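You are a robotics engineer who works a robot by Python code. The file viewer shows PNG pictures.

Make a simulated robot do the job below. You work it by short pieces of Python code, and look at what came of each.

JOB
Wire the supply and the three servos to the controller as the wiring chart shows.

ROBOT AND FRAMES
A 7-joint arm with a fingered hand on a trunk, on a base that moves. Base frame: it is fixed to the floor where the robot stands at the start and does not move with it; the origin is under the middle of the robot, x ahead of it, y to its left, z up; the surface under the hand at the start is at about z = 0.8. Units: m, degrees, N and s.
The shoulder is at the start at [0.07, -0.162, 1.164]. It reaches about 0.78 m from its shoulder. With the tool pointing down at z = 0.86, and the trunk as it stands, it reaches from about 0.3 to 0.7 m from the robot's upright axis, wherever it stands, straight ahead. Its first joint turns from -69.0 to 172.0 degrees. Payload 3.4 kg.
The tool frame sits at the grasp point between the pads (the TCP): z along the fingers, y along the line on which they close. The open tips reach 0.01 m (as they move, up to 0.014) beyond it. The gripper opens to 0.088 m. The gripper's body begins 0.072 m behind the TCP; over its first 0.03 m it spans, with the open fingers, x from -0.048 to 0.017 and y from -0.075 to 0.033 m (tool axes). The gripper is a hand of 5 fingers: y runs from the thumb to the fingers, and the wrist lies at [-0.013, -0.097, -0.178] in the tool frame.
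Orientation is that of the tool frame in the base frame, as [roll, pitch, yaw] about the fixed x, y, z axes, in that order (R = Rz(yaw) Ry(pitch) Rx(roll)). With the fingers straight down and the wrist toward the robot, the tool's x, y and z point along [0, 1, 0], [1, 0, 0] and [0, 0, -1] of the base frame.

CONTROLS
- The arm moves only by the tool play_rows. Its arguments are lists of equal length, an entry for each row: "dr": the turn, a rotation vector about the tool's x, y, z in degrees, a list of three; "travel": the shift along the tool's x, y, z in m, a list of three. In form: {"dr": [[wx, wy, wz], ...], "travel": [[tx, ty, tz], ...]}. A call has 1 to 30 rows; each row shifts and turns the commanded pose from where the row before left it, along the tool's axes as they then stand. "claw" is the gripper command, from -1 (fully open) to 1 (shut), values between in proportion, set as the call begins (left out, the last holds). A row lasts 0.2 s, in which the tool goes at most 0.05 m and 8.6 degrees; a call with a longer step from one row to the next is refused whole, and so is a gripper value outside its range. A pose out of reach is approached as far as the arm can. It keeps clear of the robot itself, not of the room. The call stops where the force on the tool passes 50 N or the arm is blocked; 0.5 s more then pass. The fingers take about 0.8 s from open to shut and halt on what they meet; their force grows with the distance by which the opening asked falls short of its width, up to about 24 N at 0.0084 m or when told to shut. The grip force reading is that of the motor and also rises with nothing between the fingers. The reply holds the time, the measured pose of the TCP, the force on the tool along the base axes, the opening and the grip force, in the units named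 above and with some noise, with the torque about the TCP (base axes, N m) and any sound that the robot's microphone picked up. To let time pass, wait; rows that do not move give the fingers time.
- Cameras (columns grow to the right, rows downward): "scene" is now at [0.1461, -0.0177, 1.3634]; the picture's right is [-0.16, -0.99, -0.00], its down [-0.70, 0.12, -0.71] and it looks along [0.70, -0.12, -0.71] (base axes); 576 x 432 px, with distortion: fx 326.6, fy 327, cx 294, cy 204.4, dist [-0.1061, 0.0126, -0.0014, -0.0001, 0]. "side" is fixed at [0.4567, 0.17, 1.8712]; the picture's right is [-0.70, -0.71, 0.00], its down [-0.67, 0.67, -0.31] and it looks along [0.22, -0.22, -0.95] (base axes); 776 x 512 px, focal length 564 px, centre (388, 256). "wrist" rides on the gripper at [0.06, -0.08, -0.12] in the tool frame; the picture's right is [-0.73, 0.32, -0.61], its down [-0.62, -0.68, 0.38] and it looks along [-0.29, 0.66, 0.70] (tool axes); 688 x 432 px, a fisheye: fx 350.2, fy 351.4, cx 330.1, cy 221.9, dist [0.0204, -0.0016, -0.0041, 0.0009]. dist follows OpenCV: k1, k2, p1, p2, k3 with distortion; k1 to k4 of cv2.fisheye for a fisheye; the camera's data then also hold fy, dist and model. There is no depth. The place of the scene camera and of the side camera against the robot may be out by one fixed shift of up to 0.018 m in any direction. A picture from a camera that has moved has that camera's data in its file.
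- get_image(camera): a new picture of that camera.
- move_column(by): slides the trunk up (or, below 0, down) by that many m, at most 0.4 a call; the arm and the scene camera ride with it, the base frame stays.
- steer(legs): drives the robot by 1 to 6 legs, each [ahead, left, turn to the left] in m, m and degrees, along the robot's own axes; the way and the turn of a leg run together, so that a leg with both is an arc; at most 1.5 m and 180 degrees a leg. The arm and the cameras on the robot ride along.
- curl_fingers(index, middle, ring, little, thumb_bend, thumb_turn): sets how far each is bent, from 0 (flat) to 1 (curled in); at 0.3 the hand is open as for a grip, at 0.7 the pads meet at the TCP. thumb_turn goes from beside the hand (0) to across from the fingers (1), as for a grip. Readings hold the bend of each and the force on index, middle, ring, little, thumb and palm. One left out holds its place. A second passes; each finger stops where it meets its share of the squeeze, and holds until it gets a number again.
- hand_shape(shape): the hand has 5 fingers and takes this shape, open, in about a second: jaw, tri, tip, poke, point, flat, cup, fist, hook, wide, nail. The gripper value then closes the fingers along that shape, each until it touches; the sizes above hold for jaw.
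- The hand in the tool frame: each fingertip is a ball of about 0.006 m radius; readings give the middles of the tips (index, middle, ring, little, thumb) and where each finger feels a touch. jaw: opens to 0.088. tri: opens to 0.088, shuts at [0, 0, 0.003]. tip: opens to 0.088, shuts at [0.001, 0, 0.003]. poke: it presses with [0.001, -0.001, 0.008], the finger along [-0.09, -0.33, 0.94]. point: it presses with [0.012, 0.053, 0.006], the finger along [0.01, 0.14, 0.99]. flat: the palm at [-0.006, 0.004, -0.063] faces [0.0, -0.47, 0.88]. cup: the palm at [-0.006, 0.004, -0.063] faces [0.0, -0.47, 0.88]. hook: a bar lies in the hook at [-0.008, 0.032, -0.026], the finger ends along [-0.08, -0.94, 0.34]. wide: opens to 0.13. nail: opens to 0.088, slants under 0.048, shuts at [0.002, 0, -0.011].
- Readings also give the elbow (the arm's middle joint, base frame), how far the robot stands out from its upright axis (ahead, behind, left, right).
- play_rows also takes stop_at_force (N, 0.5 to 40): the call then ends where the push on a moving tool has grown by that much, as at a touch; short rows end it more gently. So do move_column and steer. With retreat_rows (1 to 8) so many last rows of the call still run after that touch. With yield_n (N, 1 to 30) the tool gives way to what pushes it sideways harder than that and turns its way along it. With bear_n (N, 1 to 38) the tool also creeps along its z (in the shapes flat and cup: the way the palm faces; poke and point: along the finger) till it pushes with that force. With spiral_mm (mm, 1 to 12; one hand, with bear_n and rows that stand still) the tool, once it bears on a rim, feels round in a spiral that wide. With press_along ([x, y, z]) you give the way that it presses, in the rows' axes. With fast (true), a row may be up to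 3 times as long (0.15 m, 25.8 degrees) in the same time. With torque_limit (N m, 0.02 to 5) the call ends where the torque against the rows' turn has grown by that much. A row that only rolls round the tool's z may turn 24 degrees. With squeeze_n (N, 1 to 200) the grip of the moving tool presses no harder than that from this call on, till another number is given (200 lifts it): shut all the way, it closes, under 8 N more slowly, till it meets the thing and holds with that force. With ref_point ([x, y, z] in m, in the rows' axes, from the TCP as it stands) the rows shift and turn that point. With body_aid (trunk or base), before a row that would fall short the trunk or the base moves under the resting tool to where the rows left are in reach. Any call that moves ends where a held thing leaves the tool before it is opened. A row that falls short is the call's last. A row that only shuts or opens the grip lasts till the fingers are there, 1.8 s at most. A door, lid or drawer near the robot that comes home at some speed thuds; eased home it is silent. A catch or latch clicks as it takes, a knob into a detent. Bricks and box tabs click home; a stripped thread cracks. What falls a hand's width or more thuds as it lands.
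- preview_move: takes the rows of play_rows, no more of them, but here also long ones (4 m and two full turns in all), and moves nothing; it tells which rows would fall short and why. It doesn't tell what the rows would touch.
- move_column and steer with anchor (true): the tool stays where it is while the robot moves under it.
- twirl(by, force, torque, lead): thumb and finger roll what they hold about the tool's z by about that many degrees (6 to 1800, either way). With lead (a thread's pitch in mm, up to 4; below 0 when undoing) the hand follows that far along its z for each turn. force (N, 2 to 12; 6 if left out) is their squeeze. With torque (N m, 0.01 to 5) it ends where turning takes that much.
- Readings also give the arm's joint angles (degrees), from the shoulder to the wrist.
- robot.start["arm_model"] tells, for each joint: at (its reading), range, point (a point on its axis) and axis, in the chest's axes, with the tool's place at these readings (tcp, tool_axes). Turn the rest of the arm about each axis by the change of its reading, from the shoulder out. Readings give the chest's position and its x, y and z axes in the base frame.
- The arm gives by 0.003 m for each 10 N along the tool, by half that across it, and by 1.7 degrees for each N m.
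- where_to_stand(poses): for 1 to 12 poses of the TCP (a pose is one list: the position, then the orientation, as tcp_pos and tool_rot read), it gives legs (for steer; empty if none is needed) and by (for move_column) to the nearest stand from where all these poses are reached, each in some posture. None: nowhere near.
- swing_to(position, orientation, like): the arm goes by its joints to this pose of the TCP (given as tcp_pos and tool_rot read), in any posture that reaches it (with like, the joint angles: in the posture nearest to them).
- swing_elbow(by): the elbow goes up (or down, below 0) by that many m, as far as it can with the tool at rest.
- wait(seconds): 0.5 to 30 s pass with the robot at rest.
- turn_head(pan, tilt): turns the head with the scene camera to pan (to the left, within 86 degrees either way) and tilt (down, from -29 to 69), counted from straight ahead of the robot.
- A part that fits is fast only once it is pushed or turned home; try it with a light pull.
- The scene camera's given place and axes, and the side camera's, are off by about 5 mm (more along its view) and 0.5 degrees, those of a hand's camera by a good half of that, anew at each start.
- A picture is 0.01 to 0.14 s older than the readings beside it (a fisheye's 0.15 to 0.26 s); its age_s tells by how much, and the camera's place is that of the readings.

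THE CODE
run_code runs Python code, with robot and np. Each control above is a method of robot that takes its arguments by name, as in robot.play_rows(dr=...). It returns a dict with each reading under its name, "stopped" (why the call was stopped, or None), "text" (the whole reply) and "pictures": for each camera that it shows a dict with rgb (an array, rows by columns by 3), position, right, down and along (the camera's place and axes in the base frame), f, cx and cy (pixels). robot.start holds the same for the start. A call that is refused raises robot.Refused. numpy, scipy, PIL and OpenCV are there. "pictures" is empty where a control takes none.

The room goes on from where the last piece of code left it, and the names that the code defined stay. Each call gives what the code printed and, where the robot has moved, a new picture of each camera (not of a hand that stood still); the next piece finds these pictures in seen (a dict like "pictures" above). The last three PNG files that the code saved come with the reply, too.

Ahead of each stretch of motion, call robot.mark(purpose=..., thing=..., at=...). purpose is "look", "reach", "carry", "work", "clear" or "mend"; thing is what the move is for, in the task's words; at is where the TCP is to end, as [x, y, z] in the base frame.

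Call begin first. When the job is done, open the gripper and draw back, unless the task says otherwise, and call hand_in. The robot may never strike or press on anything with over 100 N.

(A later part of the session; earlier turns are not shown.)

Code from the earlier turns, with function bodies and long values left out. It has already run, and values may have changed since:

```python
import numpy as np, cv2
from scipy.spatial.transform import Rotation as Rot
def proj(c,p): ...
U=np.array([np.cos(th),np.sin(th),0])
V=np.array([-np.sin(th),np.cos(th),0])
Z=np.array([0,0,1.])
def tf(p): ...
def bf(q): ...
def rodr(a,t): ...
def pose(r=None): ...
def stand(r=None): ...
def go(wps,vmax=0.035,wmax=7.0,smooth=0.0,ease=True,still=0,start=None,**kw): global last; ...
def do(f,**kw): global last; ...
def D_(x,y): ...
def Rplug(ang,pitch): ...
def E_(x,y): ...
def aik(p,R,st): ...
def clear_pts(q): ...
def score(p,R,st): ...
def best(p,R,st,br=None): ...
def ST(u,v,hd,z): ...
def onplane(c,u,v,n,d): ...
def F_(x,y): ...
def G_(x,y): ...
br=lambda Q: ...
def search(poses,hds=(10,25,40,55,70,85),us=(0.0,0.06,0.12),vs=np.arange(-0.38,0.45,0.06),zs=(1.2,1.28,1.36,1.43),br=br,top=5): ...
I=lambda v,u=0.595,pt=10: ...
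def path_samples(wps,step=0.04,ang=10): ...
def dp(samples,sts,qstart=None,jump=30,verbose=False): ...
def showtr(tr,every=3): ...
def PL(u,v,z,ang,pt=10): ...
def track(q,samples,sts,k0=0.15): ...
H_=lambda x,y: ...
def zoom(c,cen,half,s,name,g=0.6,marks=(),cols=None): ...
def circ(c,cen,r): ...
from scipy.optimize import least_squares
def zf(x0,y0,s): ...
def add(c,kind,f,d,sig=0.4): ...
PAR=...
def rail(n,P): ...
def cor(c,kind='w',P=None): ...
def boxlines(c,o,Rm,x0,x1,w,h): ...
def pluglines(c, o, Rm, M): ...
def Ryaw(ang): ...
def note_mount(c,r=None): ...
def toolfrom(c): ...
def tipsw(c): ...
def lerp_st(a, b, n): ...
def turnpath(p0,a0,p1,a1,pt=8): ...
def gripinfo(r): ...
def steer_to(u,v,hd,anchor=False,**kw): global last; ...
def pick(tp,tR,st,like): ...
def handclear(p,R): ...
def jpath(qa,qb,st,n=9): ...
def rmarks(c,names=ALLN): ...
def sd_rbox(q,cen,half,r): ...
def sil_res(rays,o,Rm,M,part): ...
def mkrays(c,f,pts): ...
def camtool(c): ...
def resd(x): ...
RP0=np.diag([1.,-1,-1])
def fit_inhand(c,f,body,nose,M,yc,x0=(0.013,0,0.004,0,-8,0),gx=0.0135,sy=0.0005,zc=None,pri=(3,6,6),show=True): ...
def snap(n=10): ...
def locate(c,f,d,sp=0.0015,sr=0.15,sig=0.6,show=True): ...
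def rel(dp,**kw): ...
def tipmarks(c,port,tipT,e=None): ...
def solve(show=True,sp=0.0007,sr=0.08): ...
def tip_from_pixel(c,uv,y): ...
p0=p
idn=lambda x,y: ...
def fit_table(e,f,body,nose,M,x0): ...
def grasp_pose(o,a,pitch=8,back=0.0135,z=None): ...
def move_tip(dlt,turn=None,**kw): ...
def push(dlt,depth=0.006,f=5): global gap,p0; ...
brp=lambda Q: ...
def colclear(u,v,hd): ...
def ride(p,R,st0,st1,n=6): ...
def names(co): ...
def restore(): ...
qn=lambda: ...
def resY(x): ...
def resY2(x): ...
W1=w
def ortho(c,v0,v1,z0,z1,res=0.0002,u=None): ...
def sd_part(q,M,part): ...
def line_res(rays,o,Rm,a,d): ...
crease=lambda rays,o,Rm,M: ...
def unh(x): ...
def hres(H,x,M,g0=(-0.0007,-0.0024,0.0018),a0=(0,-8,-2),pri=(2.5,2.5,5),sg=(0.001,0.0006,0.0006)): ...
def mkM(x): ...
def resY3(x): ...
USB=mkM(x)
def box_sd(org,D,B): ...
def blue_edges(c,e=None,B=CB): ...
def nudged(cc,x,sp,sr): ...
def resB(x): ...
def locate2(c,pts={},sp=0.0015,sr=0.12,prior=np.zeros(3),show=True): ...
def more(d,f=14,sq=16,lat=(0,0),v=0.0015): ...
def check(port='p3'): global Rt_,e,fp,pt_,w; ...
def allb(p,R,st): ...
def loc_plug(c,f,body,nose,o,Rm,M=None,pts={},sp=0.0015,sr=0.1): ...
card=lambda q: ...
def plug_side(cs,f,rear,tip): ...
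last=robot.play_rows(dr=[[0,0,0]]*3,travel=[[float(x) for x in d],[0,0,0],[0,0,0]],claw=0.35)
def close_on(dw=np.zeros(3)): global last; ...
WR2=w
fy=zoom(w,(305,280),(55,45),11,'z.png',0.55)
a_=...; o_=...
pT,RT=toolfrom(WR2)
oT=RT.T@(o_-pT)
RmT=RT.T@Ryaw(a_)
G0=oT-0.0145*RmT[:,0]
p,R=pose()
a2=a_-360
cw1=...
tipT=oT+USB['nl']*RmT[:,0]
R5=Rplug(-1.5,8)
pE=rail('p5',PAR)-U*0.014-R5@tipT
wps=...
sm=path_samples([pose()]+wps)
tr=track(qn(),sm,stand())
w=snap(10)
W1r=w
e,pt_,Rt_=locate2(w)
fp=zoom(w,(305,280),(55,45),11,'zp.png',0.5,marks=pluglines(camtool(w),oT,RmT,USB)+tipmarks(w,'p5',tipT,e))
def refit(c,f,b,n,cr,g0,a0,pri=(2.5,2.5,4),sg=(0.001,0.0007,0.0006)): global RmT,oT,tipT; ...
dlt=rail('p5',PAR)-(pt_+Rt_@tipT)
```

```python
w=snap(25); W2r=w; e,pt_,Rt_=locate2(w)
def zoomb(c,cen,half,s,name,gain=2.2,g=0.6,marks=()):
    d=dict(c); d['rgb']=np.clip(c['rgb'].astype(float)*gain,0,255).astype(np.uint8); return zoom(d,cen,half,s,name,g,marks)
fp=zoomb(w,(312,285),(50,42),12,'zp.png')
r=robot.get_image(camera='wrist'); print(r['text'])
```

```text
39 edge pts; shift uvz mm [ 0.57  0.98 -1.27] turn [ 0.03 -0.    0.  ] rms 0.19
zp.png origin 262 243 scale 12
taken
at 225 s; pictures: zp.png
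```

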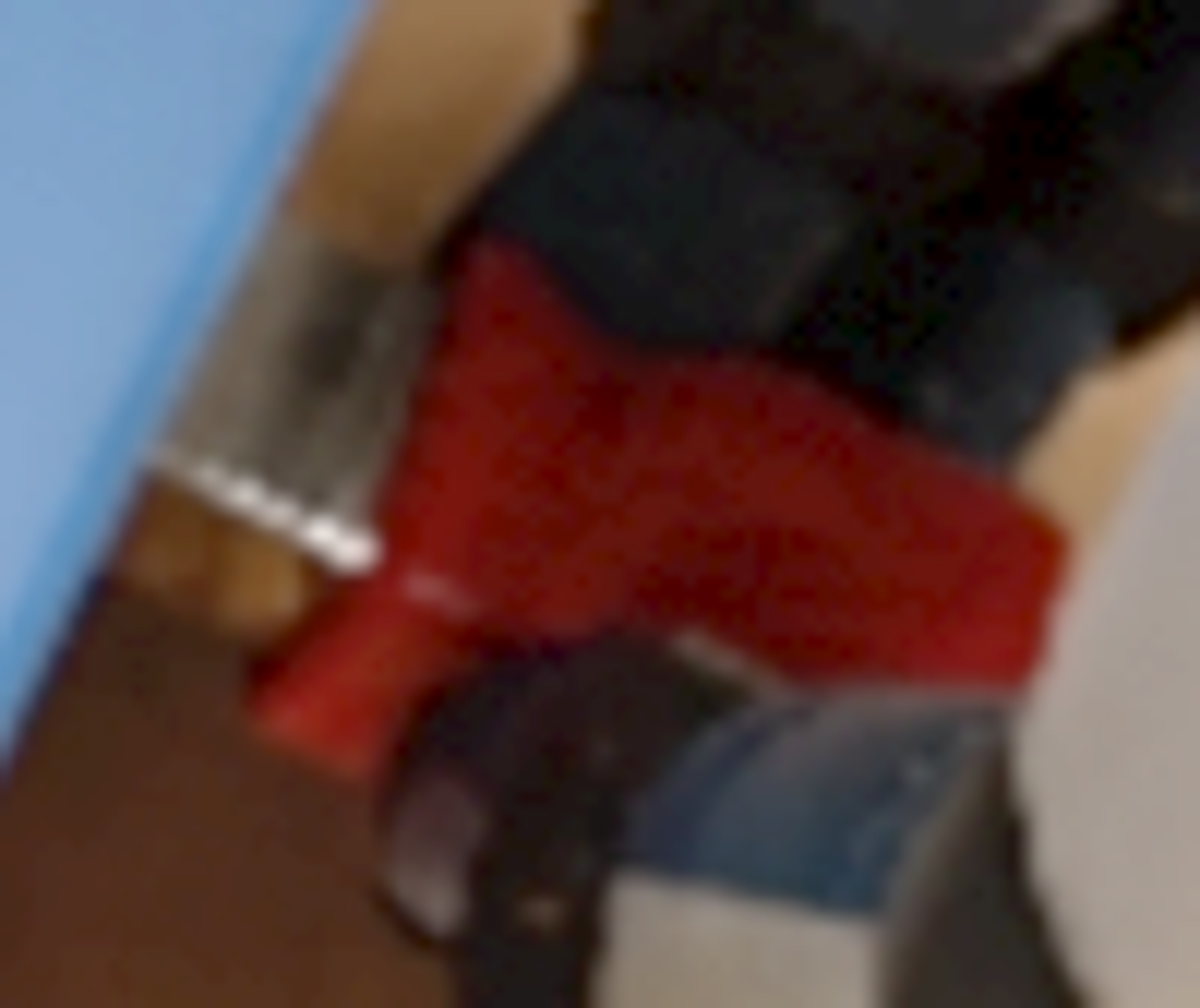

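```python
do('wait',seconds=0.5); gripinfo(last)
w=snap(20); W2r=w; e,pt_,Rt_=locate2(w)
fp=zoomb(w,(312,285),(50,42),12,'zp.png')
```

```text
t 225.8 stop None tcp(uvz) [ 0.5888 -0.2855  0.8369] x [ 0.9899 -0.0259  0.1392] z [ 0.1391 -0.0054 -0.9903]
  F(uvz) [-0.4  0.8  0.2] T [-0.01 -0.02  0.02] w 0.0107 ff 9.7 [3.9, 2.3, 0.0, 0.0, 6.3, 0.0] q [-32.1, 72.9, -70.4, 77.3, -133.7, 28.4, 30.7] elb [ 0.555  -0.1234  1.2674] chest [ 0.1173 -0.0308  1.3717]
  > mean force: [-0.56, -0.05, 0.01]
  > touch: [[0.0067, 0.0055, 0.0018], [-0.0058, 0.006, 0.0043], -, -, [-0.0005, -0.0098, 0.0013]]
225.8 idx [7.1 6.9 2.6] mid [-7.4  8.1  2.9] th [  0.2 -10.7   1. ] yaw -4.7 [3.9, 2.3, 0.0, 0.0, 6.3, 0.0] [0.7, 0.68, 1.0, 1.0, 0.63, 1.0]
39 edge pts; shift uvz mm [ 0.3   1.01 -0.92] turn [0.03 0.   0.  ] rms 0.17
zp.png origin 262 243 scale 12
at 226 s; pictures: scene, wrist, side, zp.png
```

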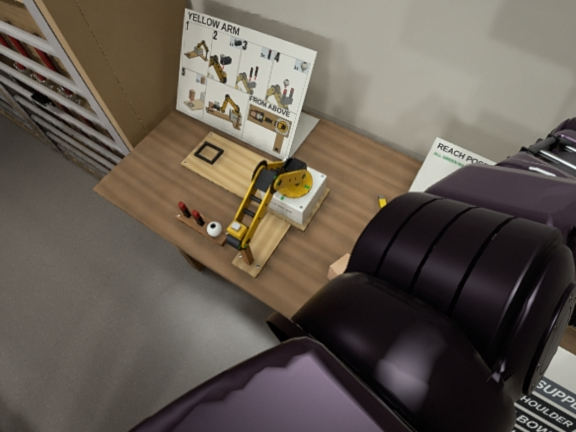

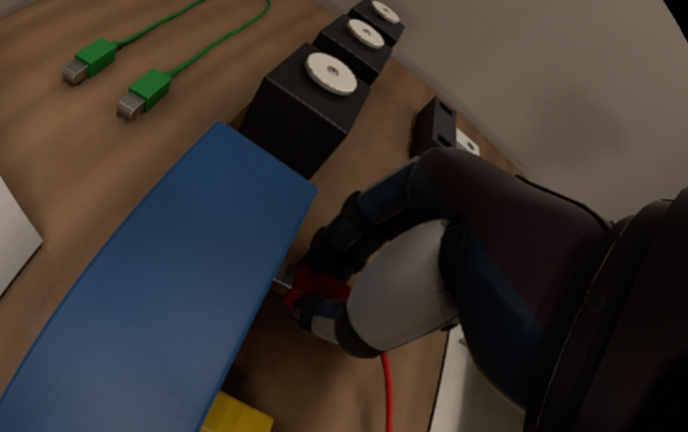

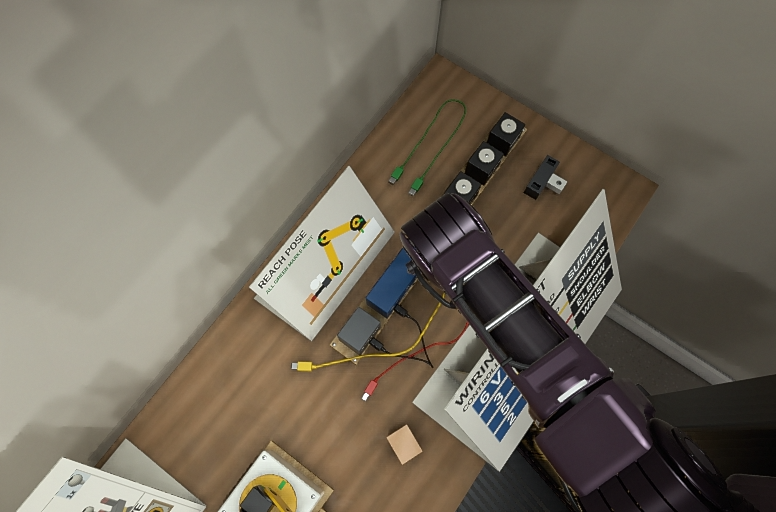

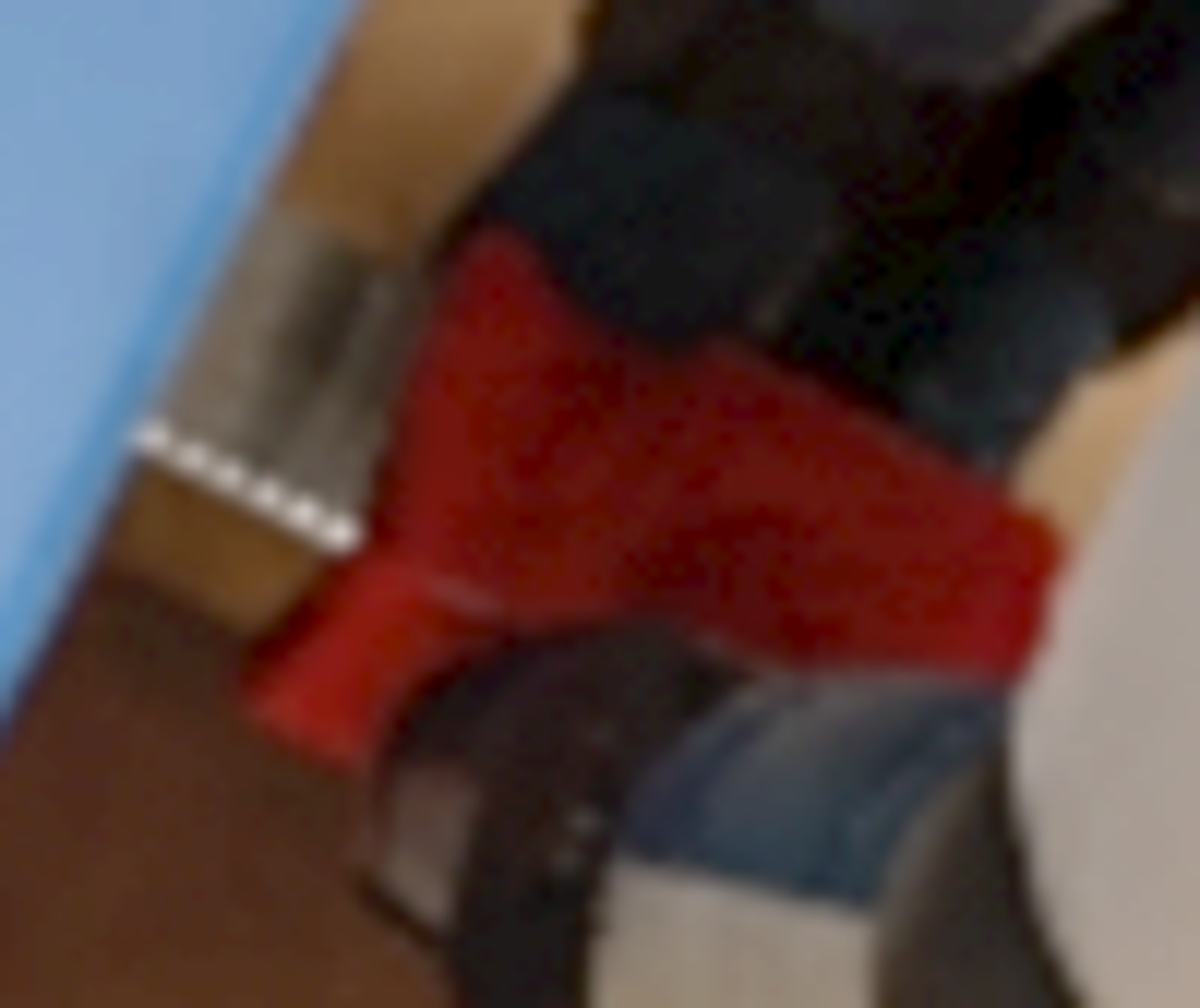

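```python
restore()
ct=camtool(W2r)
Hh=dict(b=mkrays(ct,fp,[(760,350),(900,425),(1030,505),(490,228),(1060,560),(1025,670),(280,735),(345,768),(243,692),(285,615)]),n=mkrays(ct,fp,[(300,215),(400,265),(140,575),(230,625)]))
HL=mkrays(ct,fp,[(150,438),(250,487),(345,535)])
for zc,yc in ((0.003,-0.002),(0.005,-0.002)):
    def rr(x):
        o,Rm=unh(x); return np.r_[hres(Hh,x,USB,g0=np.array([-0.003,yc,zc]),a0=np.array([0,-8,-2]),pri=(6,8,8),sg=(0.003,0.0007,0.002)),line_res(HL,o,Rm,[0,USB['nw']/2-0.0003,USB['nh']/2-0.0002],[1,0,0])/0.0002]
    s=least_squares(rr,np.r_[11,-3,5,0.1,-8,-4],jac='3-point',loss='soft_l1',f_scale=2); sd=np.sqrt(np.diag(np.linalg.pinv(s.jac.T@s.jac)))
    o,Rm=unh(s.x); tp=o+USB['nl']*Rm[:,0]
    print(s.x.round(1),sd.round(1),np.sqrt(np.mean(s.fun**2)).round(2),'grip',(o-0.011*Rm[:,0]).round(4),'tip',tp.round(4),'tip to port',tf(rail('p5',PAR)-(pt_+Rt_@tp))*1e3,'axis',tf(Rt_@Rm[:,0]),'side',tf(Rt_@Rm[:,1]))
_=zoomb(W2r,(312,285),(50,42),12,'zp.png',marks=pluglines(ct,o,Rm,USB)+tipmarks(W2r,'p5',tp,e))
```

```text
[11.  -4.2  2.9  8.2 -4.2 -9.5] [0.3 0.5 0.9 1.2 2.2 1.2] 1.43 grip [ 0.0002 -0.0024  0.0021] tip [ 0.0229 -0.0062  0.0038] tip to port [ 0.6625 -4.1948 -2.3786] axis [0.9879 0.1409 0.0641] side [-0.1477  0.982   0.1179]
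[11.  -4.2  3.   8.2 -4.2 -9.5] [0.3 0.5 0.8 1.1 1.7 1.1] 1.46 grip [ 0.0002 -0.0023  0.0022] tip [ 0.0228 -0.0061  0.0039] tip to port [ 0.6928 -4.1425 -2.276 ] axis [0.9878 0.1417 0.0643] side [-0.1485  0.9819  0.1178]
zp.png origin 262 243 scale 12
at 226 s; pictures: zp.png
```

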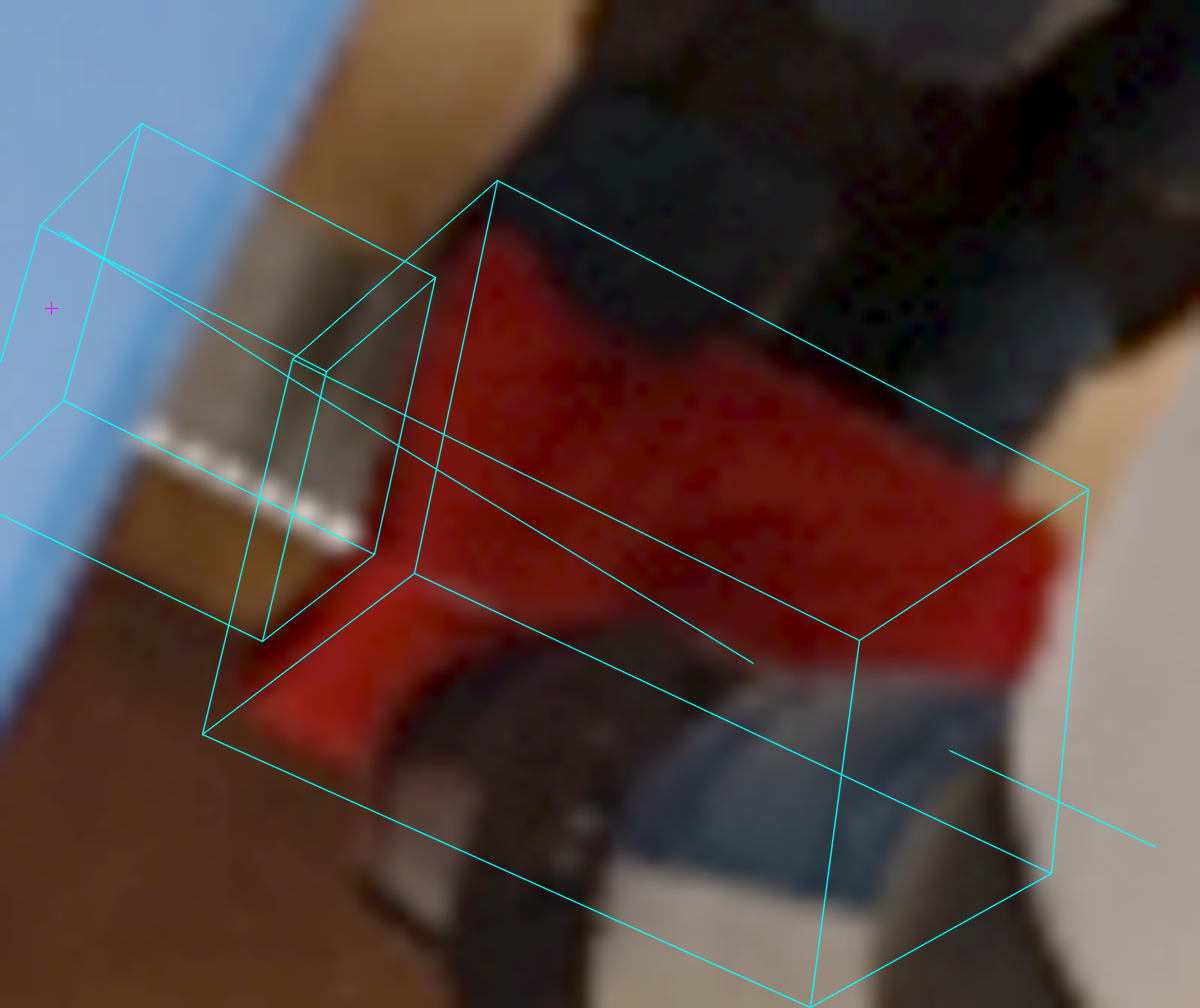

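```python
p,R=pose()
robot.mark(purpose='mend',thing='red lead, first plug: line it up again with port 5',at=[float(x) for x in p-U*0.008])
tipT=tp
move_tip(-U*0.008-V*0.002,rodr(Z,np.radians(-6)),vmax=0.004,wmax=2.5,still=4,squeeze_n=12); gripinfo(last)
w=snap(20); W3r=w; e,pt_,Rt_=locate2(w)
fp=zoomb(w,(305,282),(52,42),12,'zp.png',gain=1.7)
```

```text
t 228.3 stop None tcp(uvz) [ 0.5807 -0.2843  0.8363] x [ 0.982  -0.1241  0.1426] z [ 0.1408 -0.0231 -0.9898]
  F(uvz) [-0.5  0.4 -0.3] T [ 0.02 -0.02  0.  ] w 0.0069 ff 12.1 [5.4, 4.3, 0.0, 0.0, 9.7, 0.0] q [-31.4, 73.0, -70.6, 77.6, -126.1, 28.2, 28.8] elb [ 0.556  -0.1194  1.2671] chest [ 0.1173 -0.0309  1.3717]
  > mean force: [0.23, 0.21, -0.14]
  > touch: [[0.0065, 0.0059, 0.003], [-0.0063, 0.0055, 0.0053], -, -, [0.0002, -0.0102, 0.002]]
  > joints allow a turn about the tool's z of: [10.0, -30.0]
228.3 idx [6.7 6.  3.5] mid [-7.4  8.1  2.9] th [ -0.3 -11.2   1.8] yaw -8.5 [5.4, 4.3, 0.0, 0.0, 9.7, 0.0] [0.7, 0.69, 1.0, 1.0, 0.65, 1.0]
38 edge pts; shift uvz mm [ 0.54 -0.59 -1.27] turn [-0.01 -0.01  0.06] rms 0.21
zp.png origin 253 240 scale 12
at 228 s; pictures: scene, wrist, side, zp.png
```

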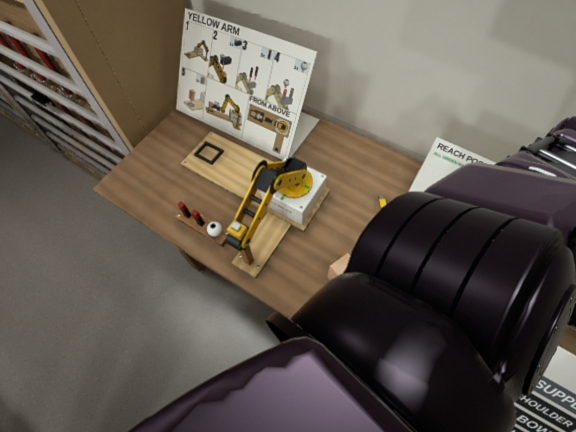

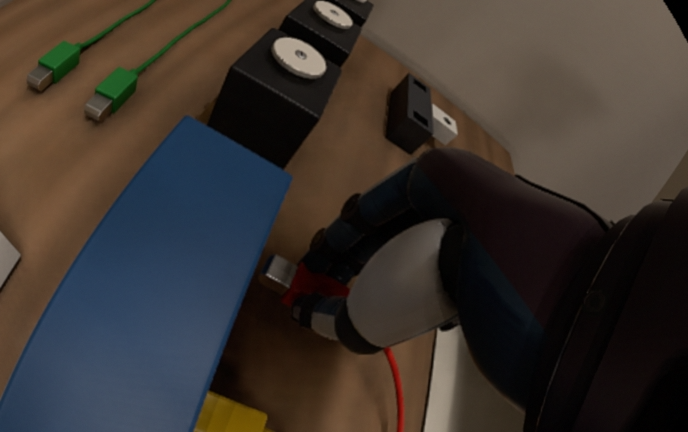

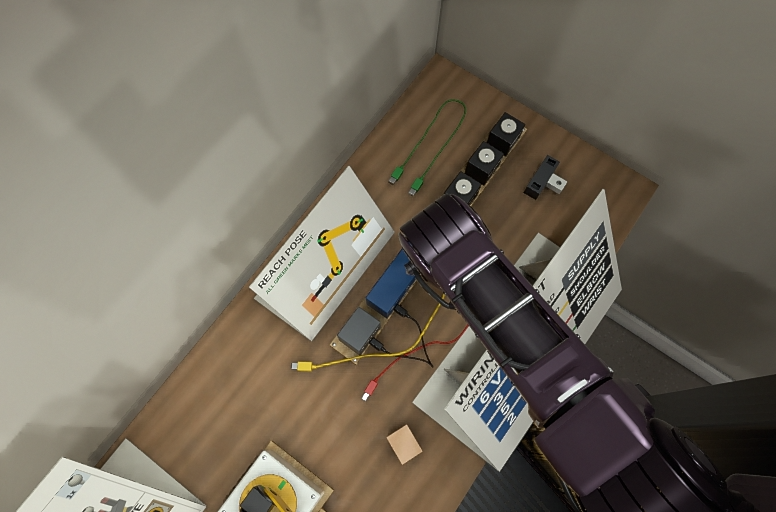

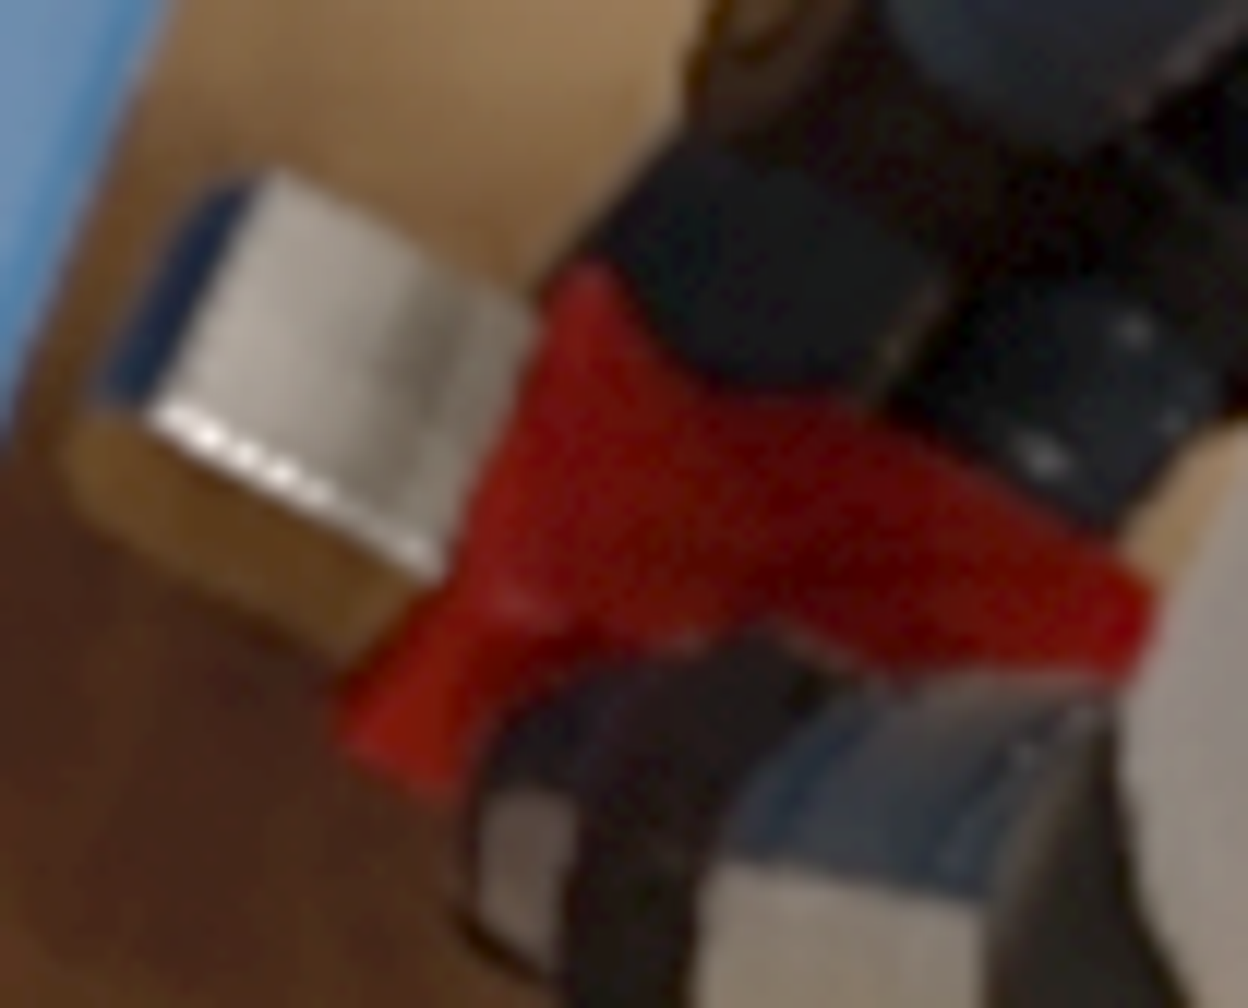

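```python
restore()
def fit2(c,f,b,n,cr,hl,g0,gx,a0=(0,-8,-2),pri=(5,6,8),sg=(0.003,0.0006,0.0015),setit=True,M=None):
    global oT,RmT,tipT
    M=M or USB; ct=camtool(c); B=mkrays(ct,f,b); N=mkrays(ct,f,n); C=mkrays(ct,f,cr); L=mkrays(ct,f,hl)
    def rr(x):
        o,Rm=unh(x)
        return np.r_[sil_res(B,o,Rm,M,'b')/0.0003,sil_res(N,o,Rm,M,'n')/0.00015,crease(C,o,Rm,M)/0.00012,line_res(L,o,Rm,[0,M['nw']/2-0.0003,M['nh']/2-0.0002],[1,0,0])/0.00012,(o-gx*Rm[:,0]-g0)/np.array(sg),(x[3:]-a0)/np.array(pri)]
    s=least_squares(rr,np.r_[np.array(g0)*1e3+[gx*1e3,0,2],a0]+1e-3,jac='3-point',loss='soft_l1',f_scale=2); sd=np.sqrt(np.diag(np.linalg.pinv(s.jac.T@s.jac)))
    o,Rm=unh(s.x); tp=o+M['nl']*Rm[:,0]
    print(s.x.round(1),'±',sd.round(1),'rms',np.sqrt(np.mean(s.fun**2)).round(2),'grip',(o-gx*Rm[:,0]).round(4),'tip',tp.round(4))
    if setit: oT,RmT,tipT=o,Rm,tp
    return s
s_=fit2(W3r,fp,[(900,420),(1020,490),(1120,555),(590,255),(1160,605),(1130,670),(370,765),(430,795),(333,725),(380,645)],[(320,187),(420,250),(510,303),(175,235),(115,355),(240,178),(130,553),(230,615),(320,665),(62,470)],[(258,195),(208,295),(160,390)],[(175,412),(290,478),(420,553)],(0,-0.0021,0.003),0.011)
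print('tip to port',tf(rail('p5',PAR)-(pt_+Rt_@tipT))*1e3,'axis',tf(Rt_@RmT[:,0]),'side',tf(Rt_@RmT[:,1]))
_=zoomb(W3r,(305,282),(52,42),12,'zp.png',gain=1.7,marks=pluglines(camtool(W3r),oT,RmT,USB)+tipmarks(W3r,'p5',tipT,e))
# the same fit on the two earlier cases, for comparison
f11=zf(250,235,11)
print('yellow before its insertion'); fit2(W1,f11,[(610,292),(800,405),(1020,543),(552,268),(1050,590),(1033,690),(320,715),(410,772),(280,675),(310,625)],[(300,192),(400,258),(470,305),(170,225),(112,340),(235,178),(130,535),(270,612)],[(250,205),(210,288),(165,375)],[(175,405),(280,468),(390,535)],(0,-0.0021,0.003),0.0143,setit=False)
print('red before the first try'); _=fit2(W1r,f11,[(600,272),(780,405),(980,545),(530,245),(1022,585),(985,700),(300,700),(420,770),(245,650),(285,600)],[(270,148),(420,255),(145,180),(70,305),(200,135),(90,478),(230,570)],[(215,165),(165,255),(120,330)],[(130,352),(240,428),(355,502)],(0,-0.0022,0.003),0.0152,setit=False)
print('red on the table'); _=fit2(WR2,f11,[(560,290),(750,412),(950,545),(495,265),(1005,600),(985,720),(280,700),(420,795),(225,650),(270,595)],[(260,190),(400,290),(110,215),(45,320),(90,505),(200,572)],[(210,205),(160,295),(115,370)],[(130,398),(230,462),(320,522)],(0,-0.0026,0.003),0.0152,setit=False)
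```

```text
[ 11.5  -3.5   4.6   8.  -13.1  -2. ] ± [0.2 0.4 0.7 0.9 0.6 0.5] rms 1.86 grip [ 0.0008 -0.0031  0.0022] tip [ 0.0233 -0.0039  0.0074]
tip to port [ 8.6933 -0.0497  1.3716] axis [ 0.9917 -0.0939 -0.0875] side [0.1048 0.986  0.1299]
zp.png origin 253 240 scale 12
yellow before its insertion
[13.2 -3.3  4.5  6.9 -8.6 -2.3] ± [0.2 0.4 0.6 1.  0.6 0.6] rms 1.25 grip [-0.0009 -0.0027  0.0024] tip [ 0.0251 -0.0037  0.0063]
red before the first try
[15.2 -2.8  4.8  5.4 -9.   0.7] ± [0.2 0.4 0.6 1.  0.8 0.6] rms 1.3 grip [ 0.0002 -0.003   0.0024] tip [ 0.0271 -0.0027  0.0066]
red on the table
[14.9 -3.7  5.3  3.6 -6.1 -1.5] ± [0.3 0.5 0.8 0.9 1.1 0.8] rms 1.13 grip [-0.0002 -0.0033  0.0037] tip [ 0.0269 -0.004   0.0066]
at 228 s; pictures: zp.png
```

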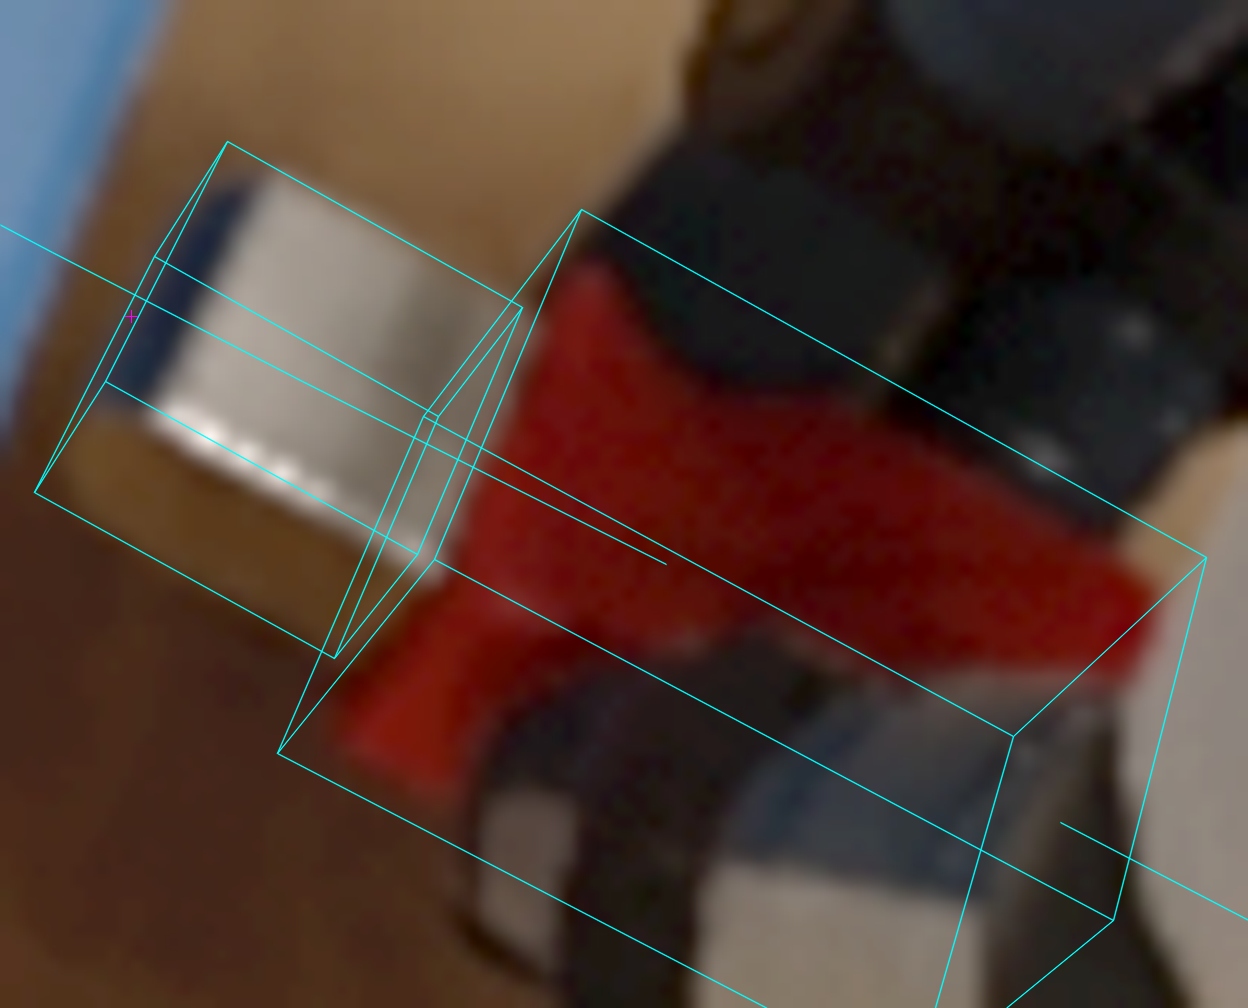

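```python
restore()
tipT=np.array([0.0241,-0.0048,0.0061]); RmT=Rot.from_euler('xyz',[3,-8.5,-4],degrees=True).as_matrix()@RP0; oT=tipT-USB['nl']*RmT[:,0]
dlt=rail('p5',PAR)-(pt_+Rt_@tipT); print('tip to port',tf(dlt)*1e3,tf(Rt_@RmT[:,0]),tf(Rt_@RmT[:,1]))
turn=Ryaw(0)@(Rt_@RmT).T; print(tf(Rot.from_matrix(turn).as_rotvec(degrees=True)))
move_tip(dlt-U*0.0045,turn,vmax=0.003,wmax=2,still=3); gripinfo(last)
w=snap(15); W4r=w; e,pt_,Rt_=locate2(w)
fp=zoomb(w,(305,282),(52,42),12,'zp.png',gain=1.7,marks=pluglines(camtool(w),oT,RmT,USB)+tipmarks(w,'p5',tipT,e))
print('tip to port',tf(rail('p5',PAR)-(pt_+Rt_@tipT))*1e3,tf(Rt_@RmT[:,0]),tf(Rt_@RmT[:,1]))
```

```text
tip to port [ 7.9417 -0.9155 -0.0099] [ 0.9983 -0.0583 -0.0076] [0.0585 0.9976 0.0379]
[-2.1838 -0.3743  3.3503]
t 229.8 stop None tcp(uvz) [ 0.5821 -0.2873  0.8371] x [ 0.9862 -0.0638  0.153 ] z [ 0.1501 -0.0482 -0.9875]
  F(uvz) [-0.3 -0.1  0. ] T [ 0.01 -0.    0.02] w 0.0073 ff 12.5 [5.2, 4.9, 0.0, 0.0, 10.1, 0.0] q [-30.9, 72.5, -70.6, 77.7, -130.2, 31.4, 29.9] elb [ 0.5529 -0.1218  1.2657] chest [ 0.1173 -0.0309  1.3717]
  > mean force: [0.08, 0.42, -0.09]
  > touch: [[0.0067, 0.0056, 0.0026], [-0.0085, 0.0059, 0.006], -, -, [-0.0011, -0.0104, 0.0022]]
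  > joints allow a turn about the tool's z of: [90.0, -30.0]
229.8 idx [6.7 6.  3.5] mid [-7.9  8.5  3.4] th [ -0.8 -11.5   2.2] yaw -9.7 [5.2, 4.9, 0.0, 0.0, 10.1, 0.0] [0.7, 0.69, 1.0, 1.0, 0.65, 1.0]
38 edge pts; shift uvz mm [-0.79  0.75  0.63] turn [0.01 0.01 0.02] rms 0.18
zp.png origin 253 240 scale 12
tip to port [ 4.6859 -0.3549 -0.4603] [1.     0.0012 0.0015] [-0.0012  1.      0.0045]
at 230 s; pictures: scene, wrist, side, zp.png
```

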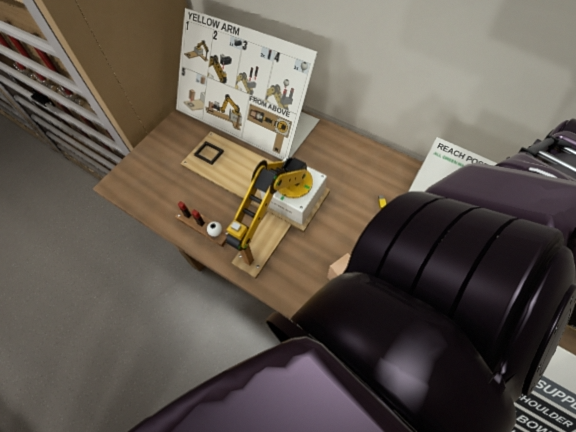

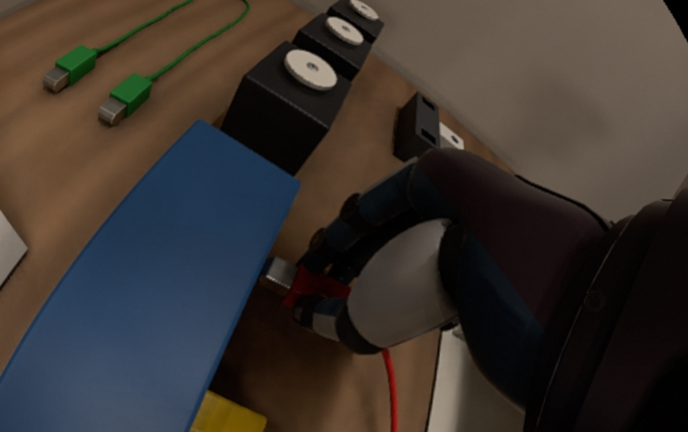

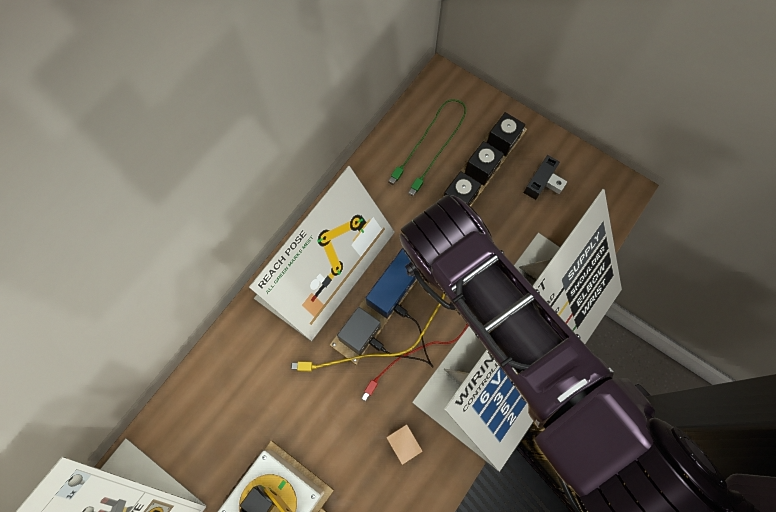

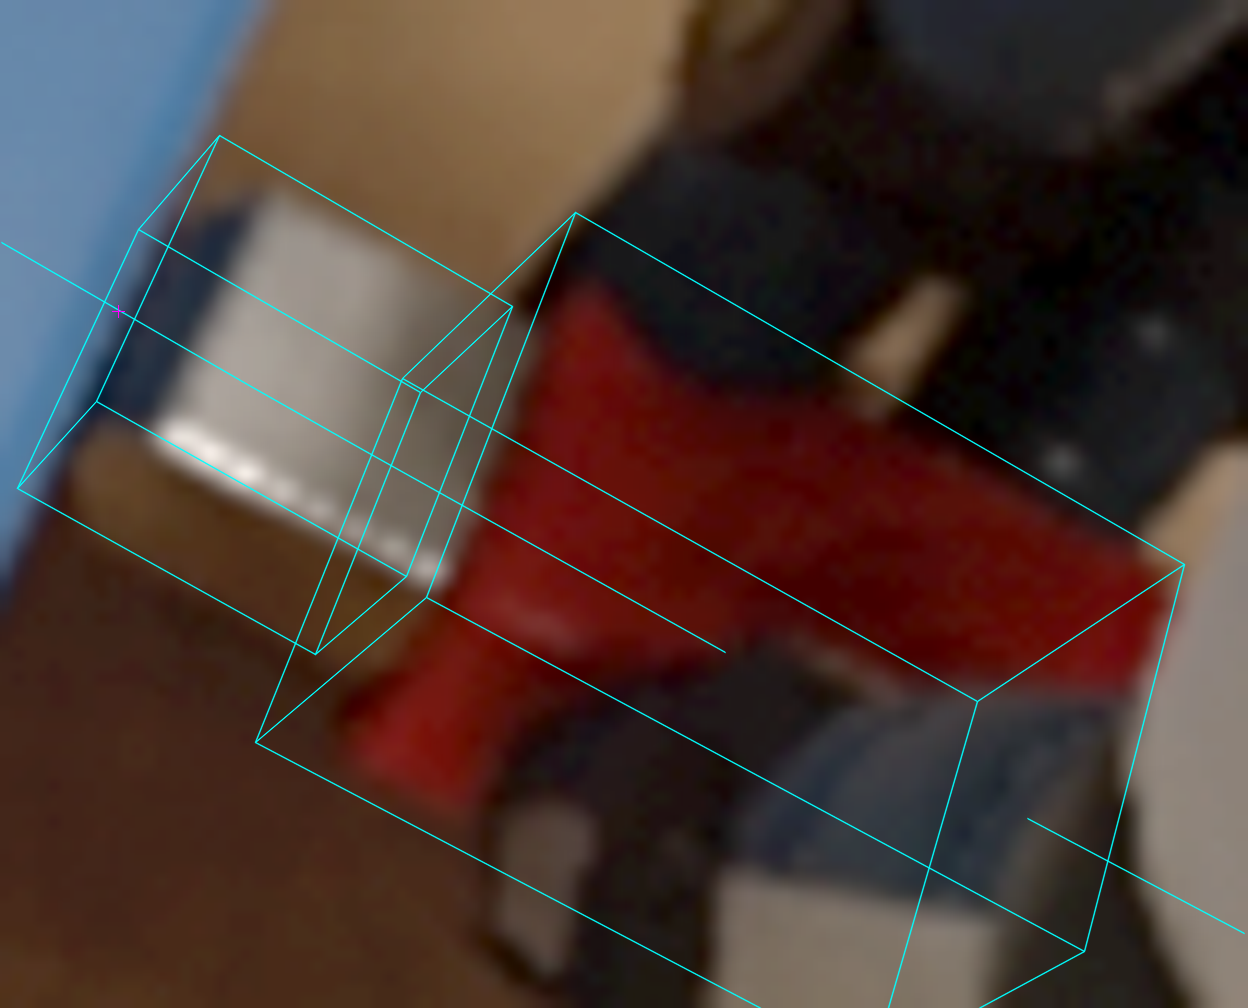

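```python
tipT=np.array([0.0236,-0.0054,0.0061]); oT=tipT-USB['nl']*RmT[:,0]
dlt=rail('p5',PAR)-(pt_+Rt_@tipT); print(tf(dlt)*1e3)
robot.mark(purpose='work',thing='red lead, first plug into controller port 5',at=[float(x) for x in pose()[0]+dlt+U*0.012])
def feed(dlt,depth=0.006,f=3,v=0.001,**kw):
    global p0,gap
    p0,R=pose(); q=tf(dlt); gap=q[0]
    go([(p0+bf([max(q[0]-0.0035,0.0008),q[1],q[2]]),None),(p0+bf([q[0]+depth,q[1],q[2]]),None)],vmax=v,ease=False,stop_at_force=f,still=2,**kw); gripinfo(last); print('past the face mm',round((tf(pose()[0]-p0)[0]-gap)*1000,1))
def check(port,loc=None):
    global w,e,pt_,Rt_,fp
    w=snap(12); e,pt_,Rt_=(loc or locate2)(w)
    fp=zoomb(w,(305,282),(52,42),12,'zp.png',gain=1.7,marks=pluglines(camtool(w),oT,RmT,USB)+tipmarks(w,port,tipT,e))
    print('tip to port',tf(rail(port,PAR)-(pt_+Rt_@tipT))*1e3)
feed(dlt); check('p5')
```

```text
[ 5.1384 -0.9838 -0.3618]
t 232.5 stop stopped in row 11: the force on the tool changed by as much as was asked; the commanded pose now lies on the row's line, as far along as the tool got tcp(uvz) [ 0.59   -0.2864  0.8361] x [ 0.9864 -0.0638  0.1513] z [ 0.1485 -0.0463 -0.9878]
  F(uvz) [-2.1 -0.9 -0.2] T [-0.02  0.02 -0.04] w 0.007 ff 11.6 [5.1, 4.9, 0.1, 0.0, 10.0, 0.1] q [-30.4, 72.4, -70.9, 76.1, -127.7, 30.6, 27.0] elb [ 0.5538 -0.1198  1.262 ] chest [ 0.1176 -0.0326  1.3712]
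  > touch: [[0.0067, 0.0044, 0.0033], [-0.0056, 0.0068, 0.0047], -, -, [-0.0012, -0.0102, 0.0016]]
  > joints allow a turn about the tool's z of: [90.0, -30.0]
  > stopped in row 11: the force on the tool changed by as much as was asked; the commanded pose now lies on the row's line, as far along as the tool got
232.5 idx [6.7 6.  3.5] mid [-6.2  7.6  2.9] th [ -0.8 -11.5   2.2] yaw -7.1 [5.1, 4.9, 0.1, 0.0, 10.0, 0.1] [0.7, 0.69, 1.0, 1.0, 0.65, 1.0]
past the face mm 2.7
38 edge pts; shift uvz mm [ 0.29 -0.01 -0.38] turn [ 0.01 -0.    0.01] rms 0.1
zp.png origin 253 240 scale 12
tip to port [-1.3089 -0.8581  0.0417]
at 232 s; pictures: scene, wrist, side, zp.png
```

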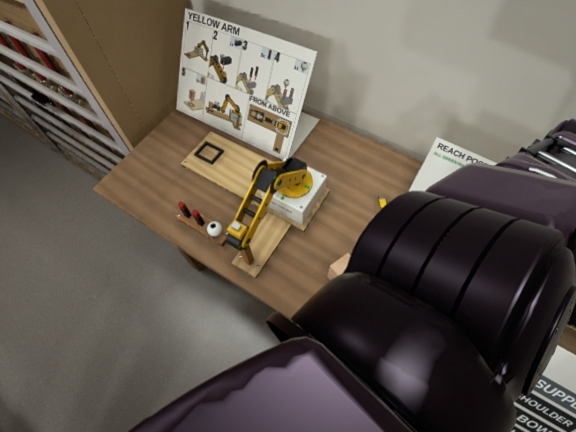

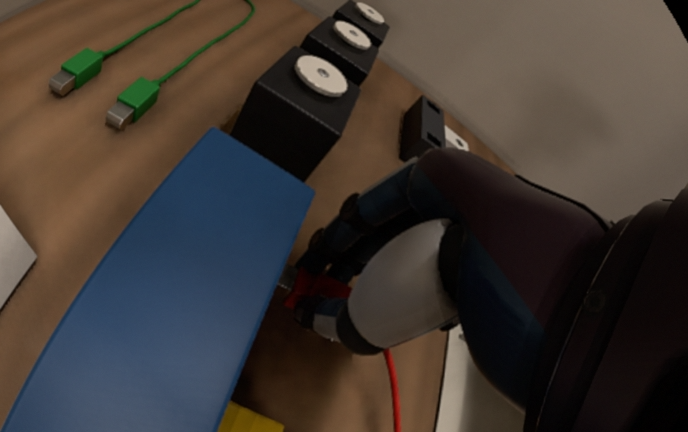

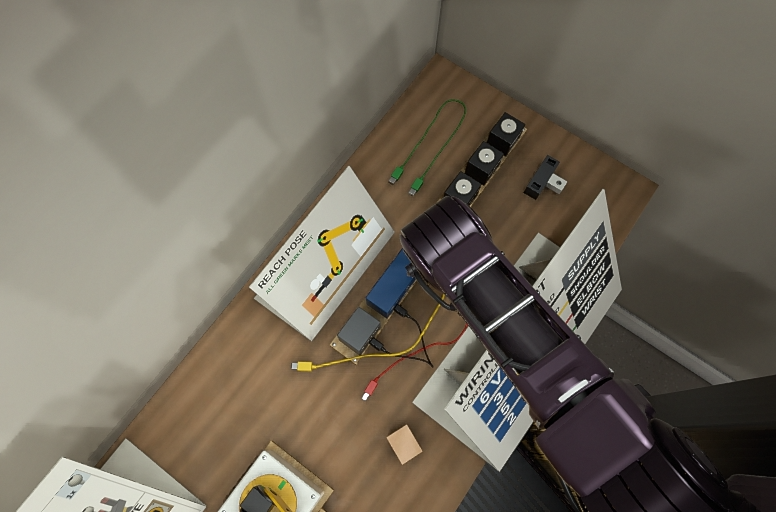

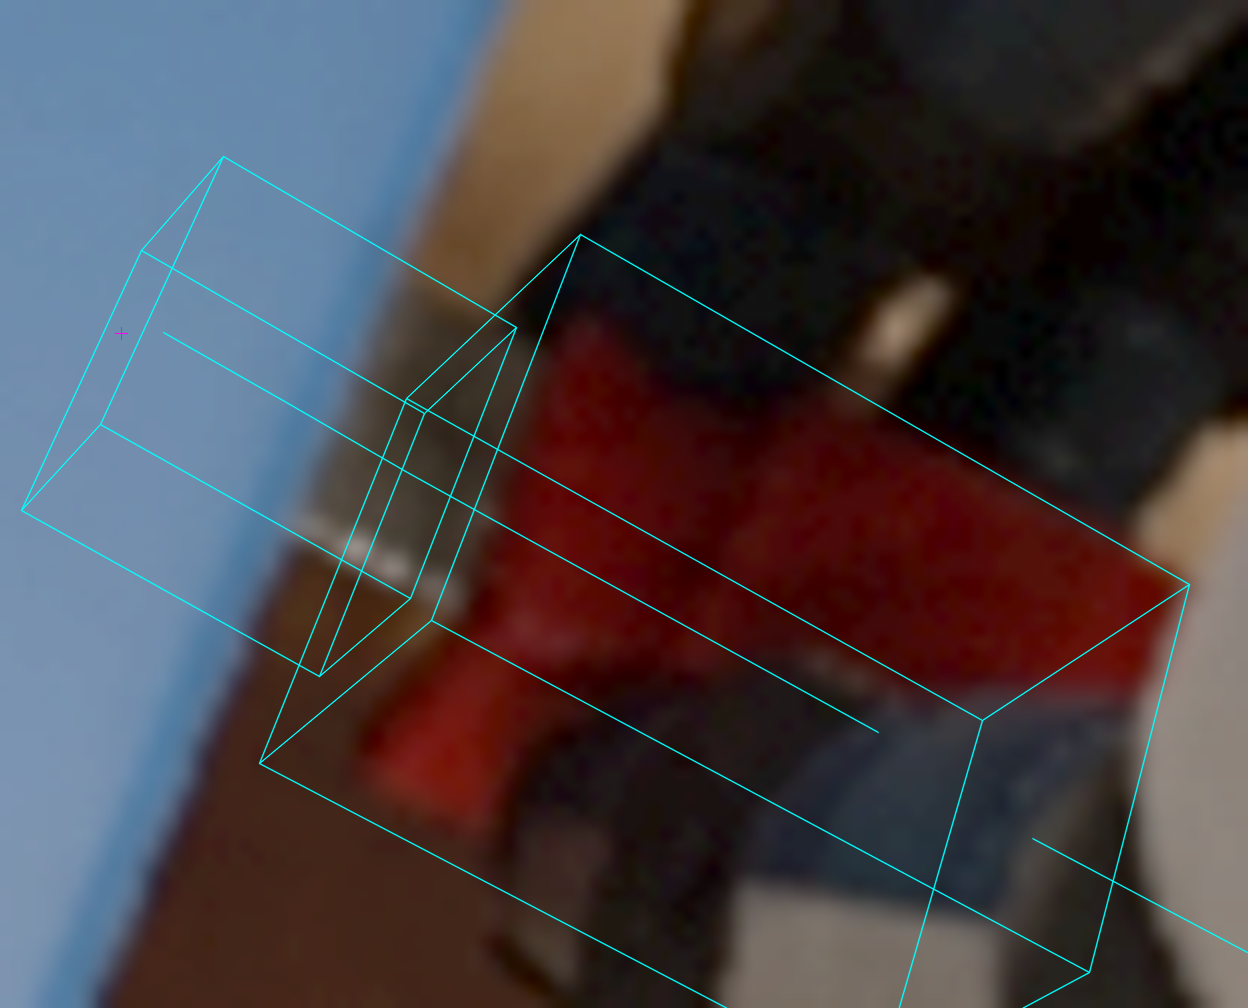

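```python
restore()
tipT=np.array([0.0230,-0.0042,0.0079]); RmT=Rot.from_euler('xyz',[3,-12.5,-1.5],degrees=True).as_matrix()@RP0; oT=tipT-USB['nl']*RmT[:,0]
dlt=rail('p5',PAR)+Z*0.0005-(pt_+Rt_@tipT); print('tip to port',tf(dlt)*1e3,tf(Rt_@RmT[:,0]),tf(Rt_@RmT[:,1]))
turn=Ryaw(0)@(Rt_@RmT).T; print(tf(Rot.from_matrix(turn).as_rotvec(degrees=True)))
move_tip(dlt-U*0.003,turn,vmax=0.002,wmax=1.5,still=3); gripinfo(last)
check('p5'); print(tf(Rt_@RmT[:,0]),tf(Rt_@RmT[:,1]))
```

```text
tip to port [-0.9001  0.3852  2.3658] [ 0.9966 -0.0454 -0.0681] [0.0463 0.9989 0.0113]
[-0.7369 -3.8921  2.6318]
t 234.1 stop None tcp(uvz) [ 0.5853 -0.2878  0.8376] x [ 0.9758 -0.0153  0.2181] z [ 0.2171 -0.0523 -0.9748]
  F(uvz) [-0.1 -0.8 -0.1] T [-0.02 -0.01 -0.01] w 0.007 ff 12.4 [5.0, 4.7, 0.1, 0.0, 9.8, 0.0] q [-32.2, 71.4, -69.3, 79.2, -140.1, 35.9, 38.8] elb [ 0.5528 -0.1235  1.2605] chest [ 0.1174 -0.0326  1.3695]
  > mean force: [0.22, 0.22, -0.16]
  > touch: [[0.007, 0.0051, 0.004], [-0.0064, 0.0061, 0.0048], -, -, [-0.0003, -0.0104, 0.0021]]
  > joints allow a turn about the tool's z of: [110.0, -20.0]
234.1 idx [6.7 6.  3.5] mid [-6.2  7.6  2.9] th [ -0.8 -11.5   2.2] yaw -7.1 [5.0, 4.7, 0.1, 0.0, 9.8, 0.0] [0.7, 0.69, 1.0, 1.0, 0.65, 1.0]
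38 edge pts; shift uvz mm [-0.6  -0.6  -1.18] turn [-0.01  0.    0.03] rms 0.19
zp.png origin 253 240 scale 12
tip to port [ 3.1572  0.3078 -0.7045]
[ 1.     -0.0004 -0.001 ] [ 0.0004  1.     -0.0023]
at 234 s; pictures: scene, wrist, side, zp.png
```

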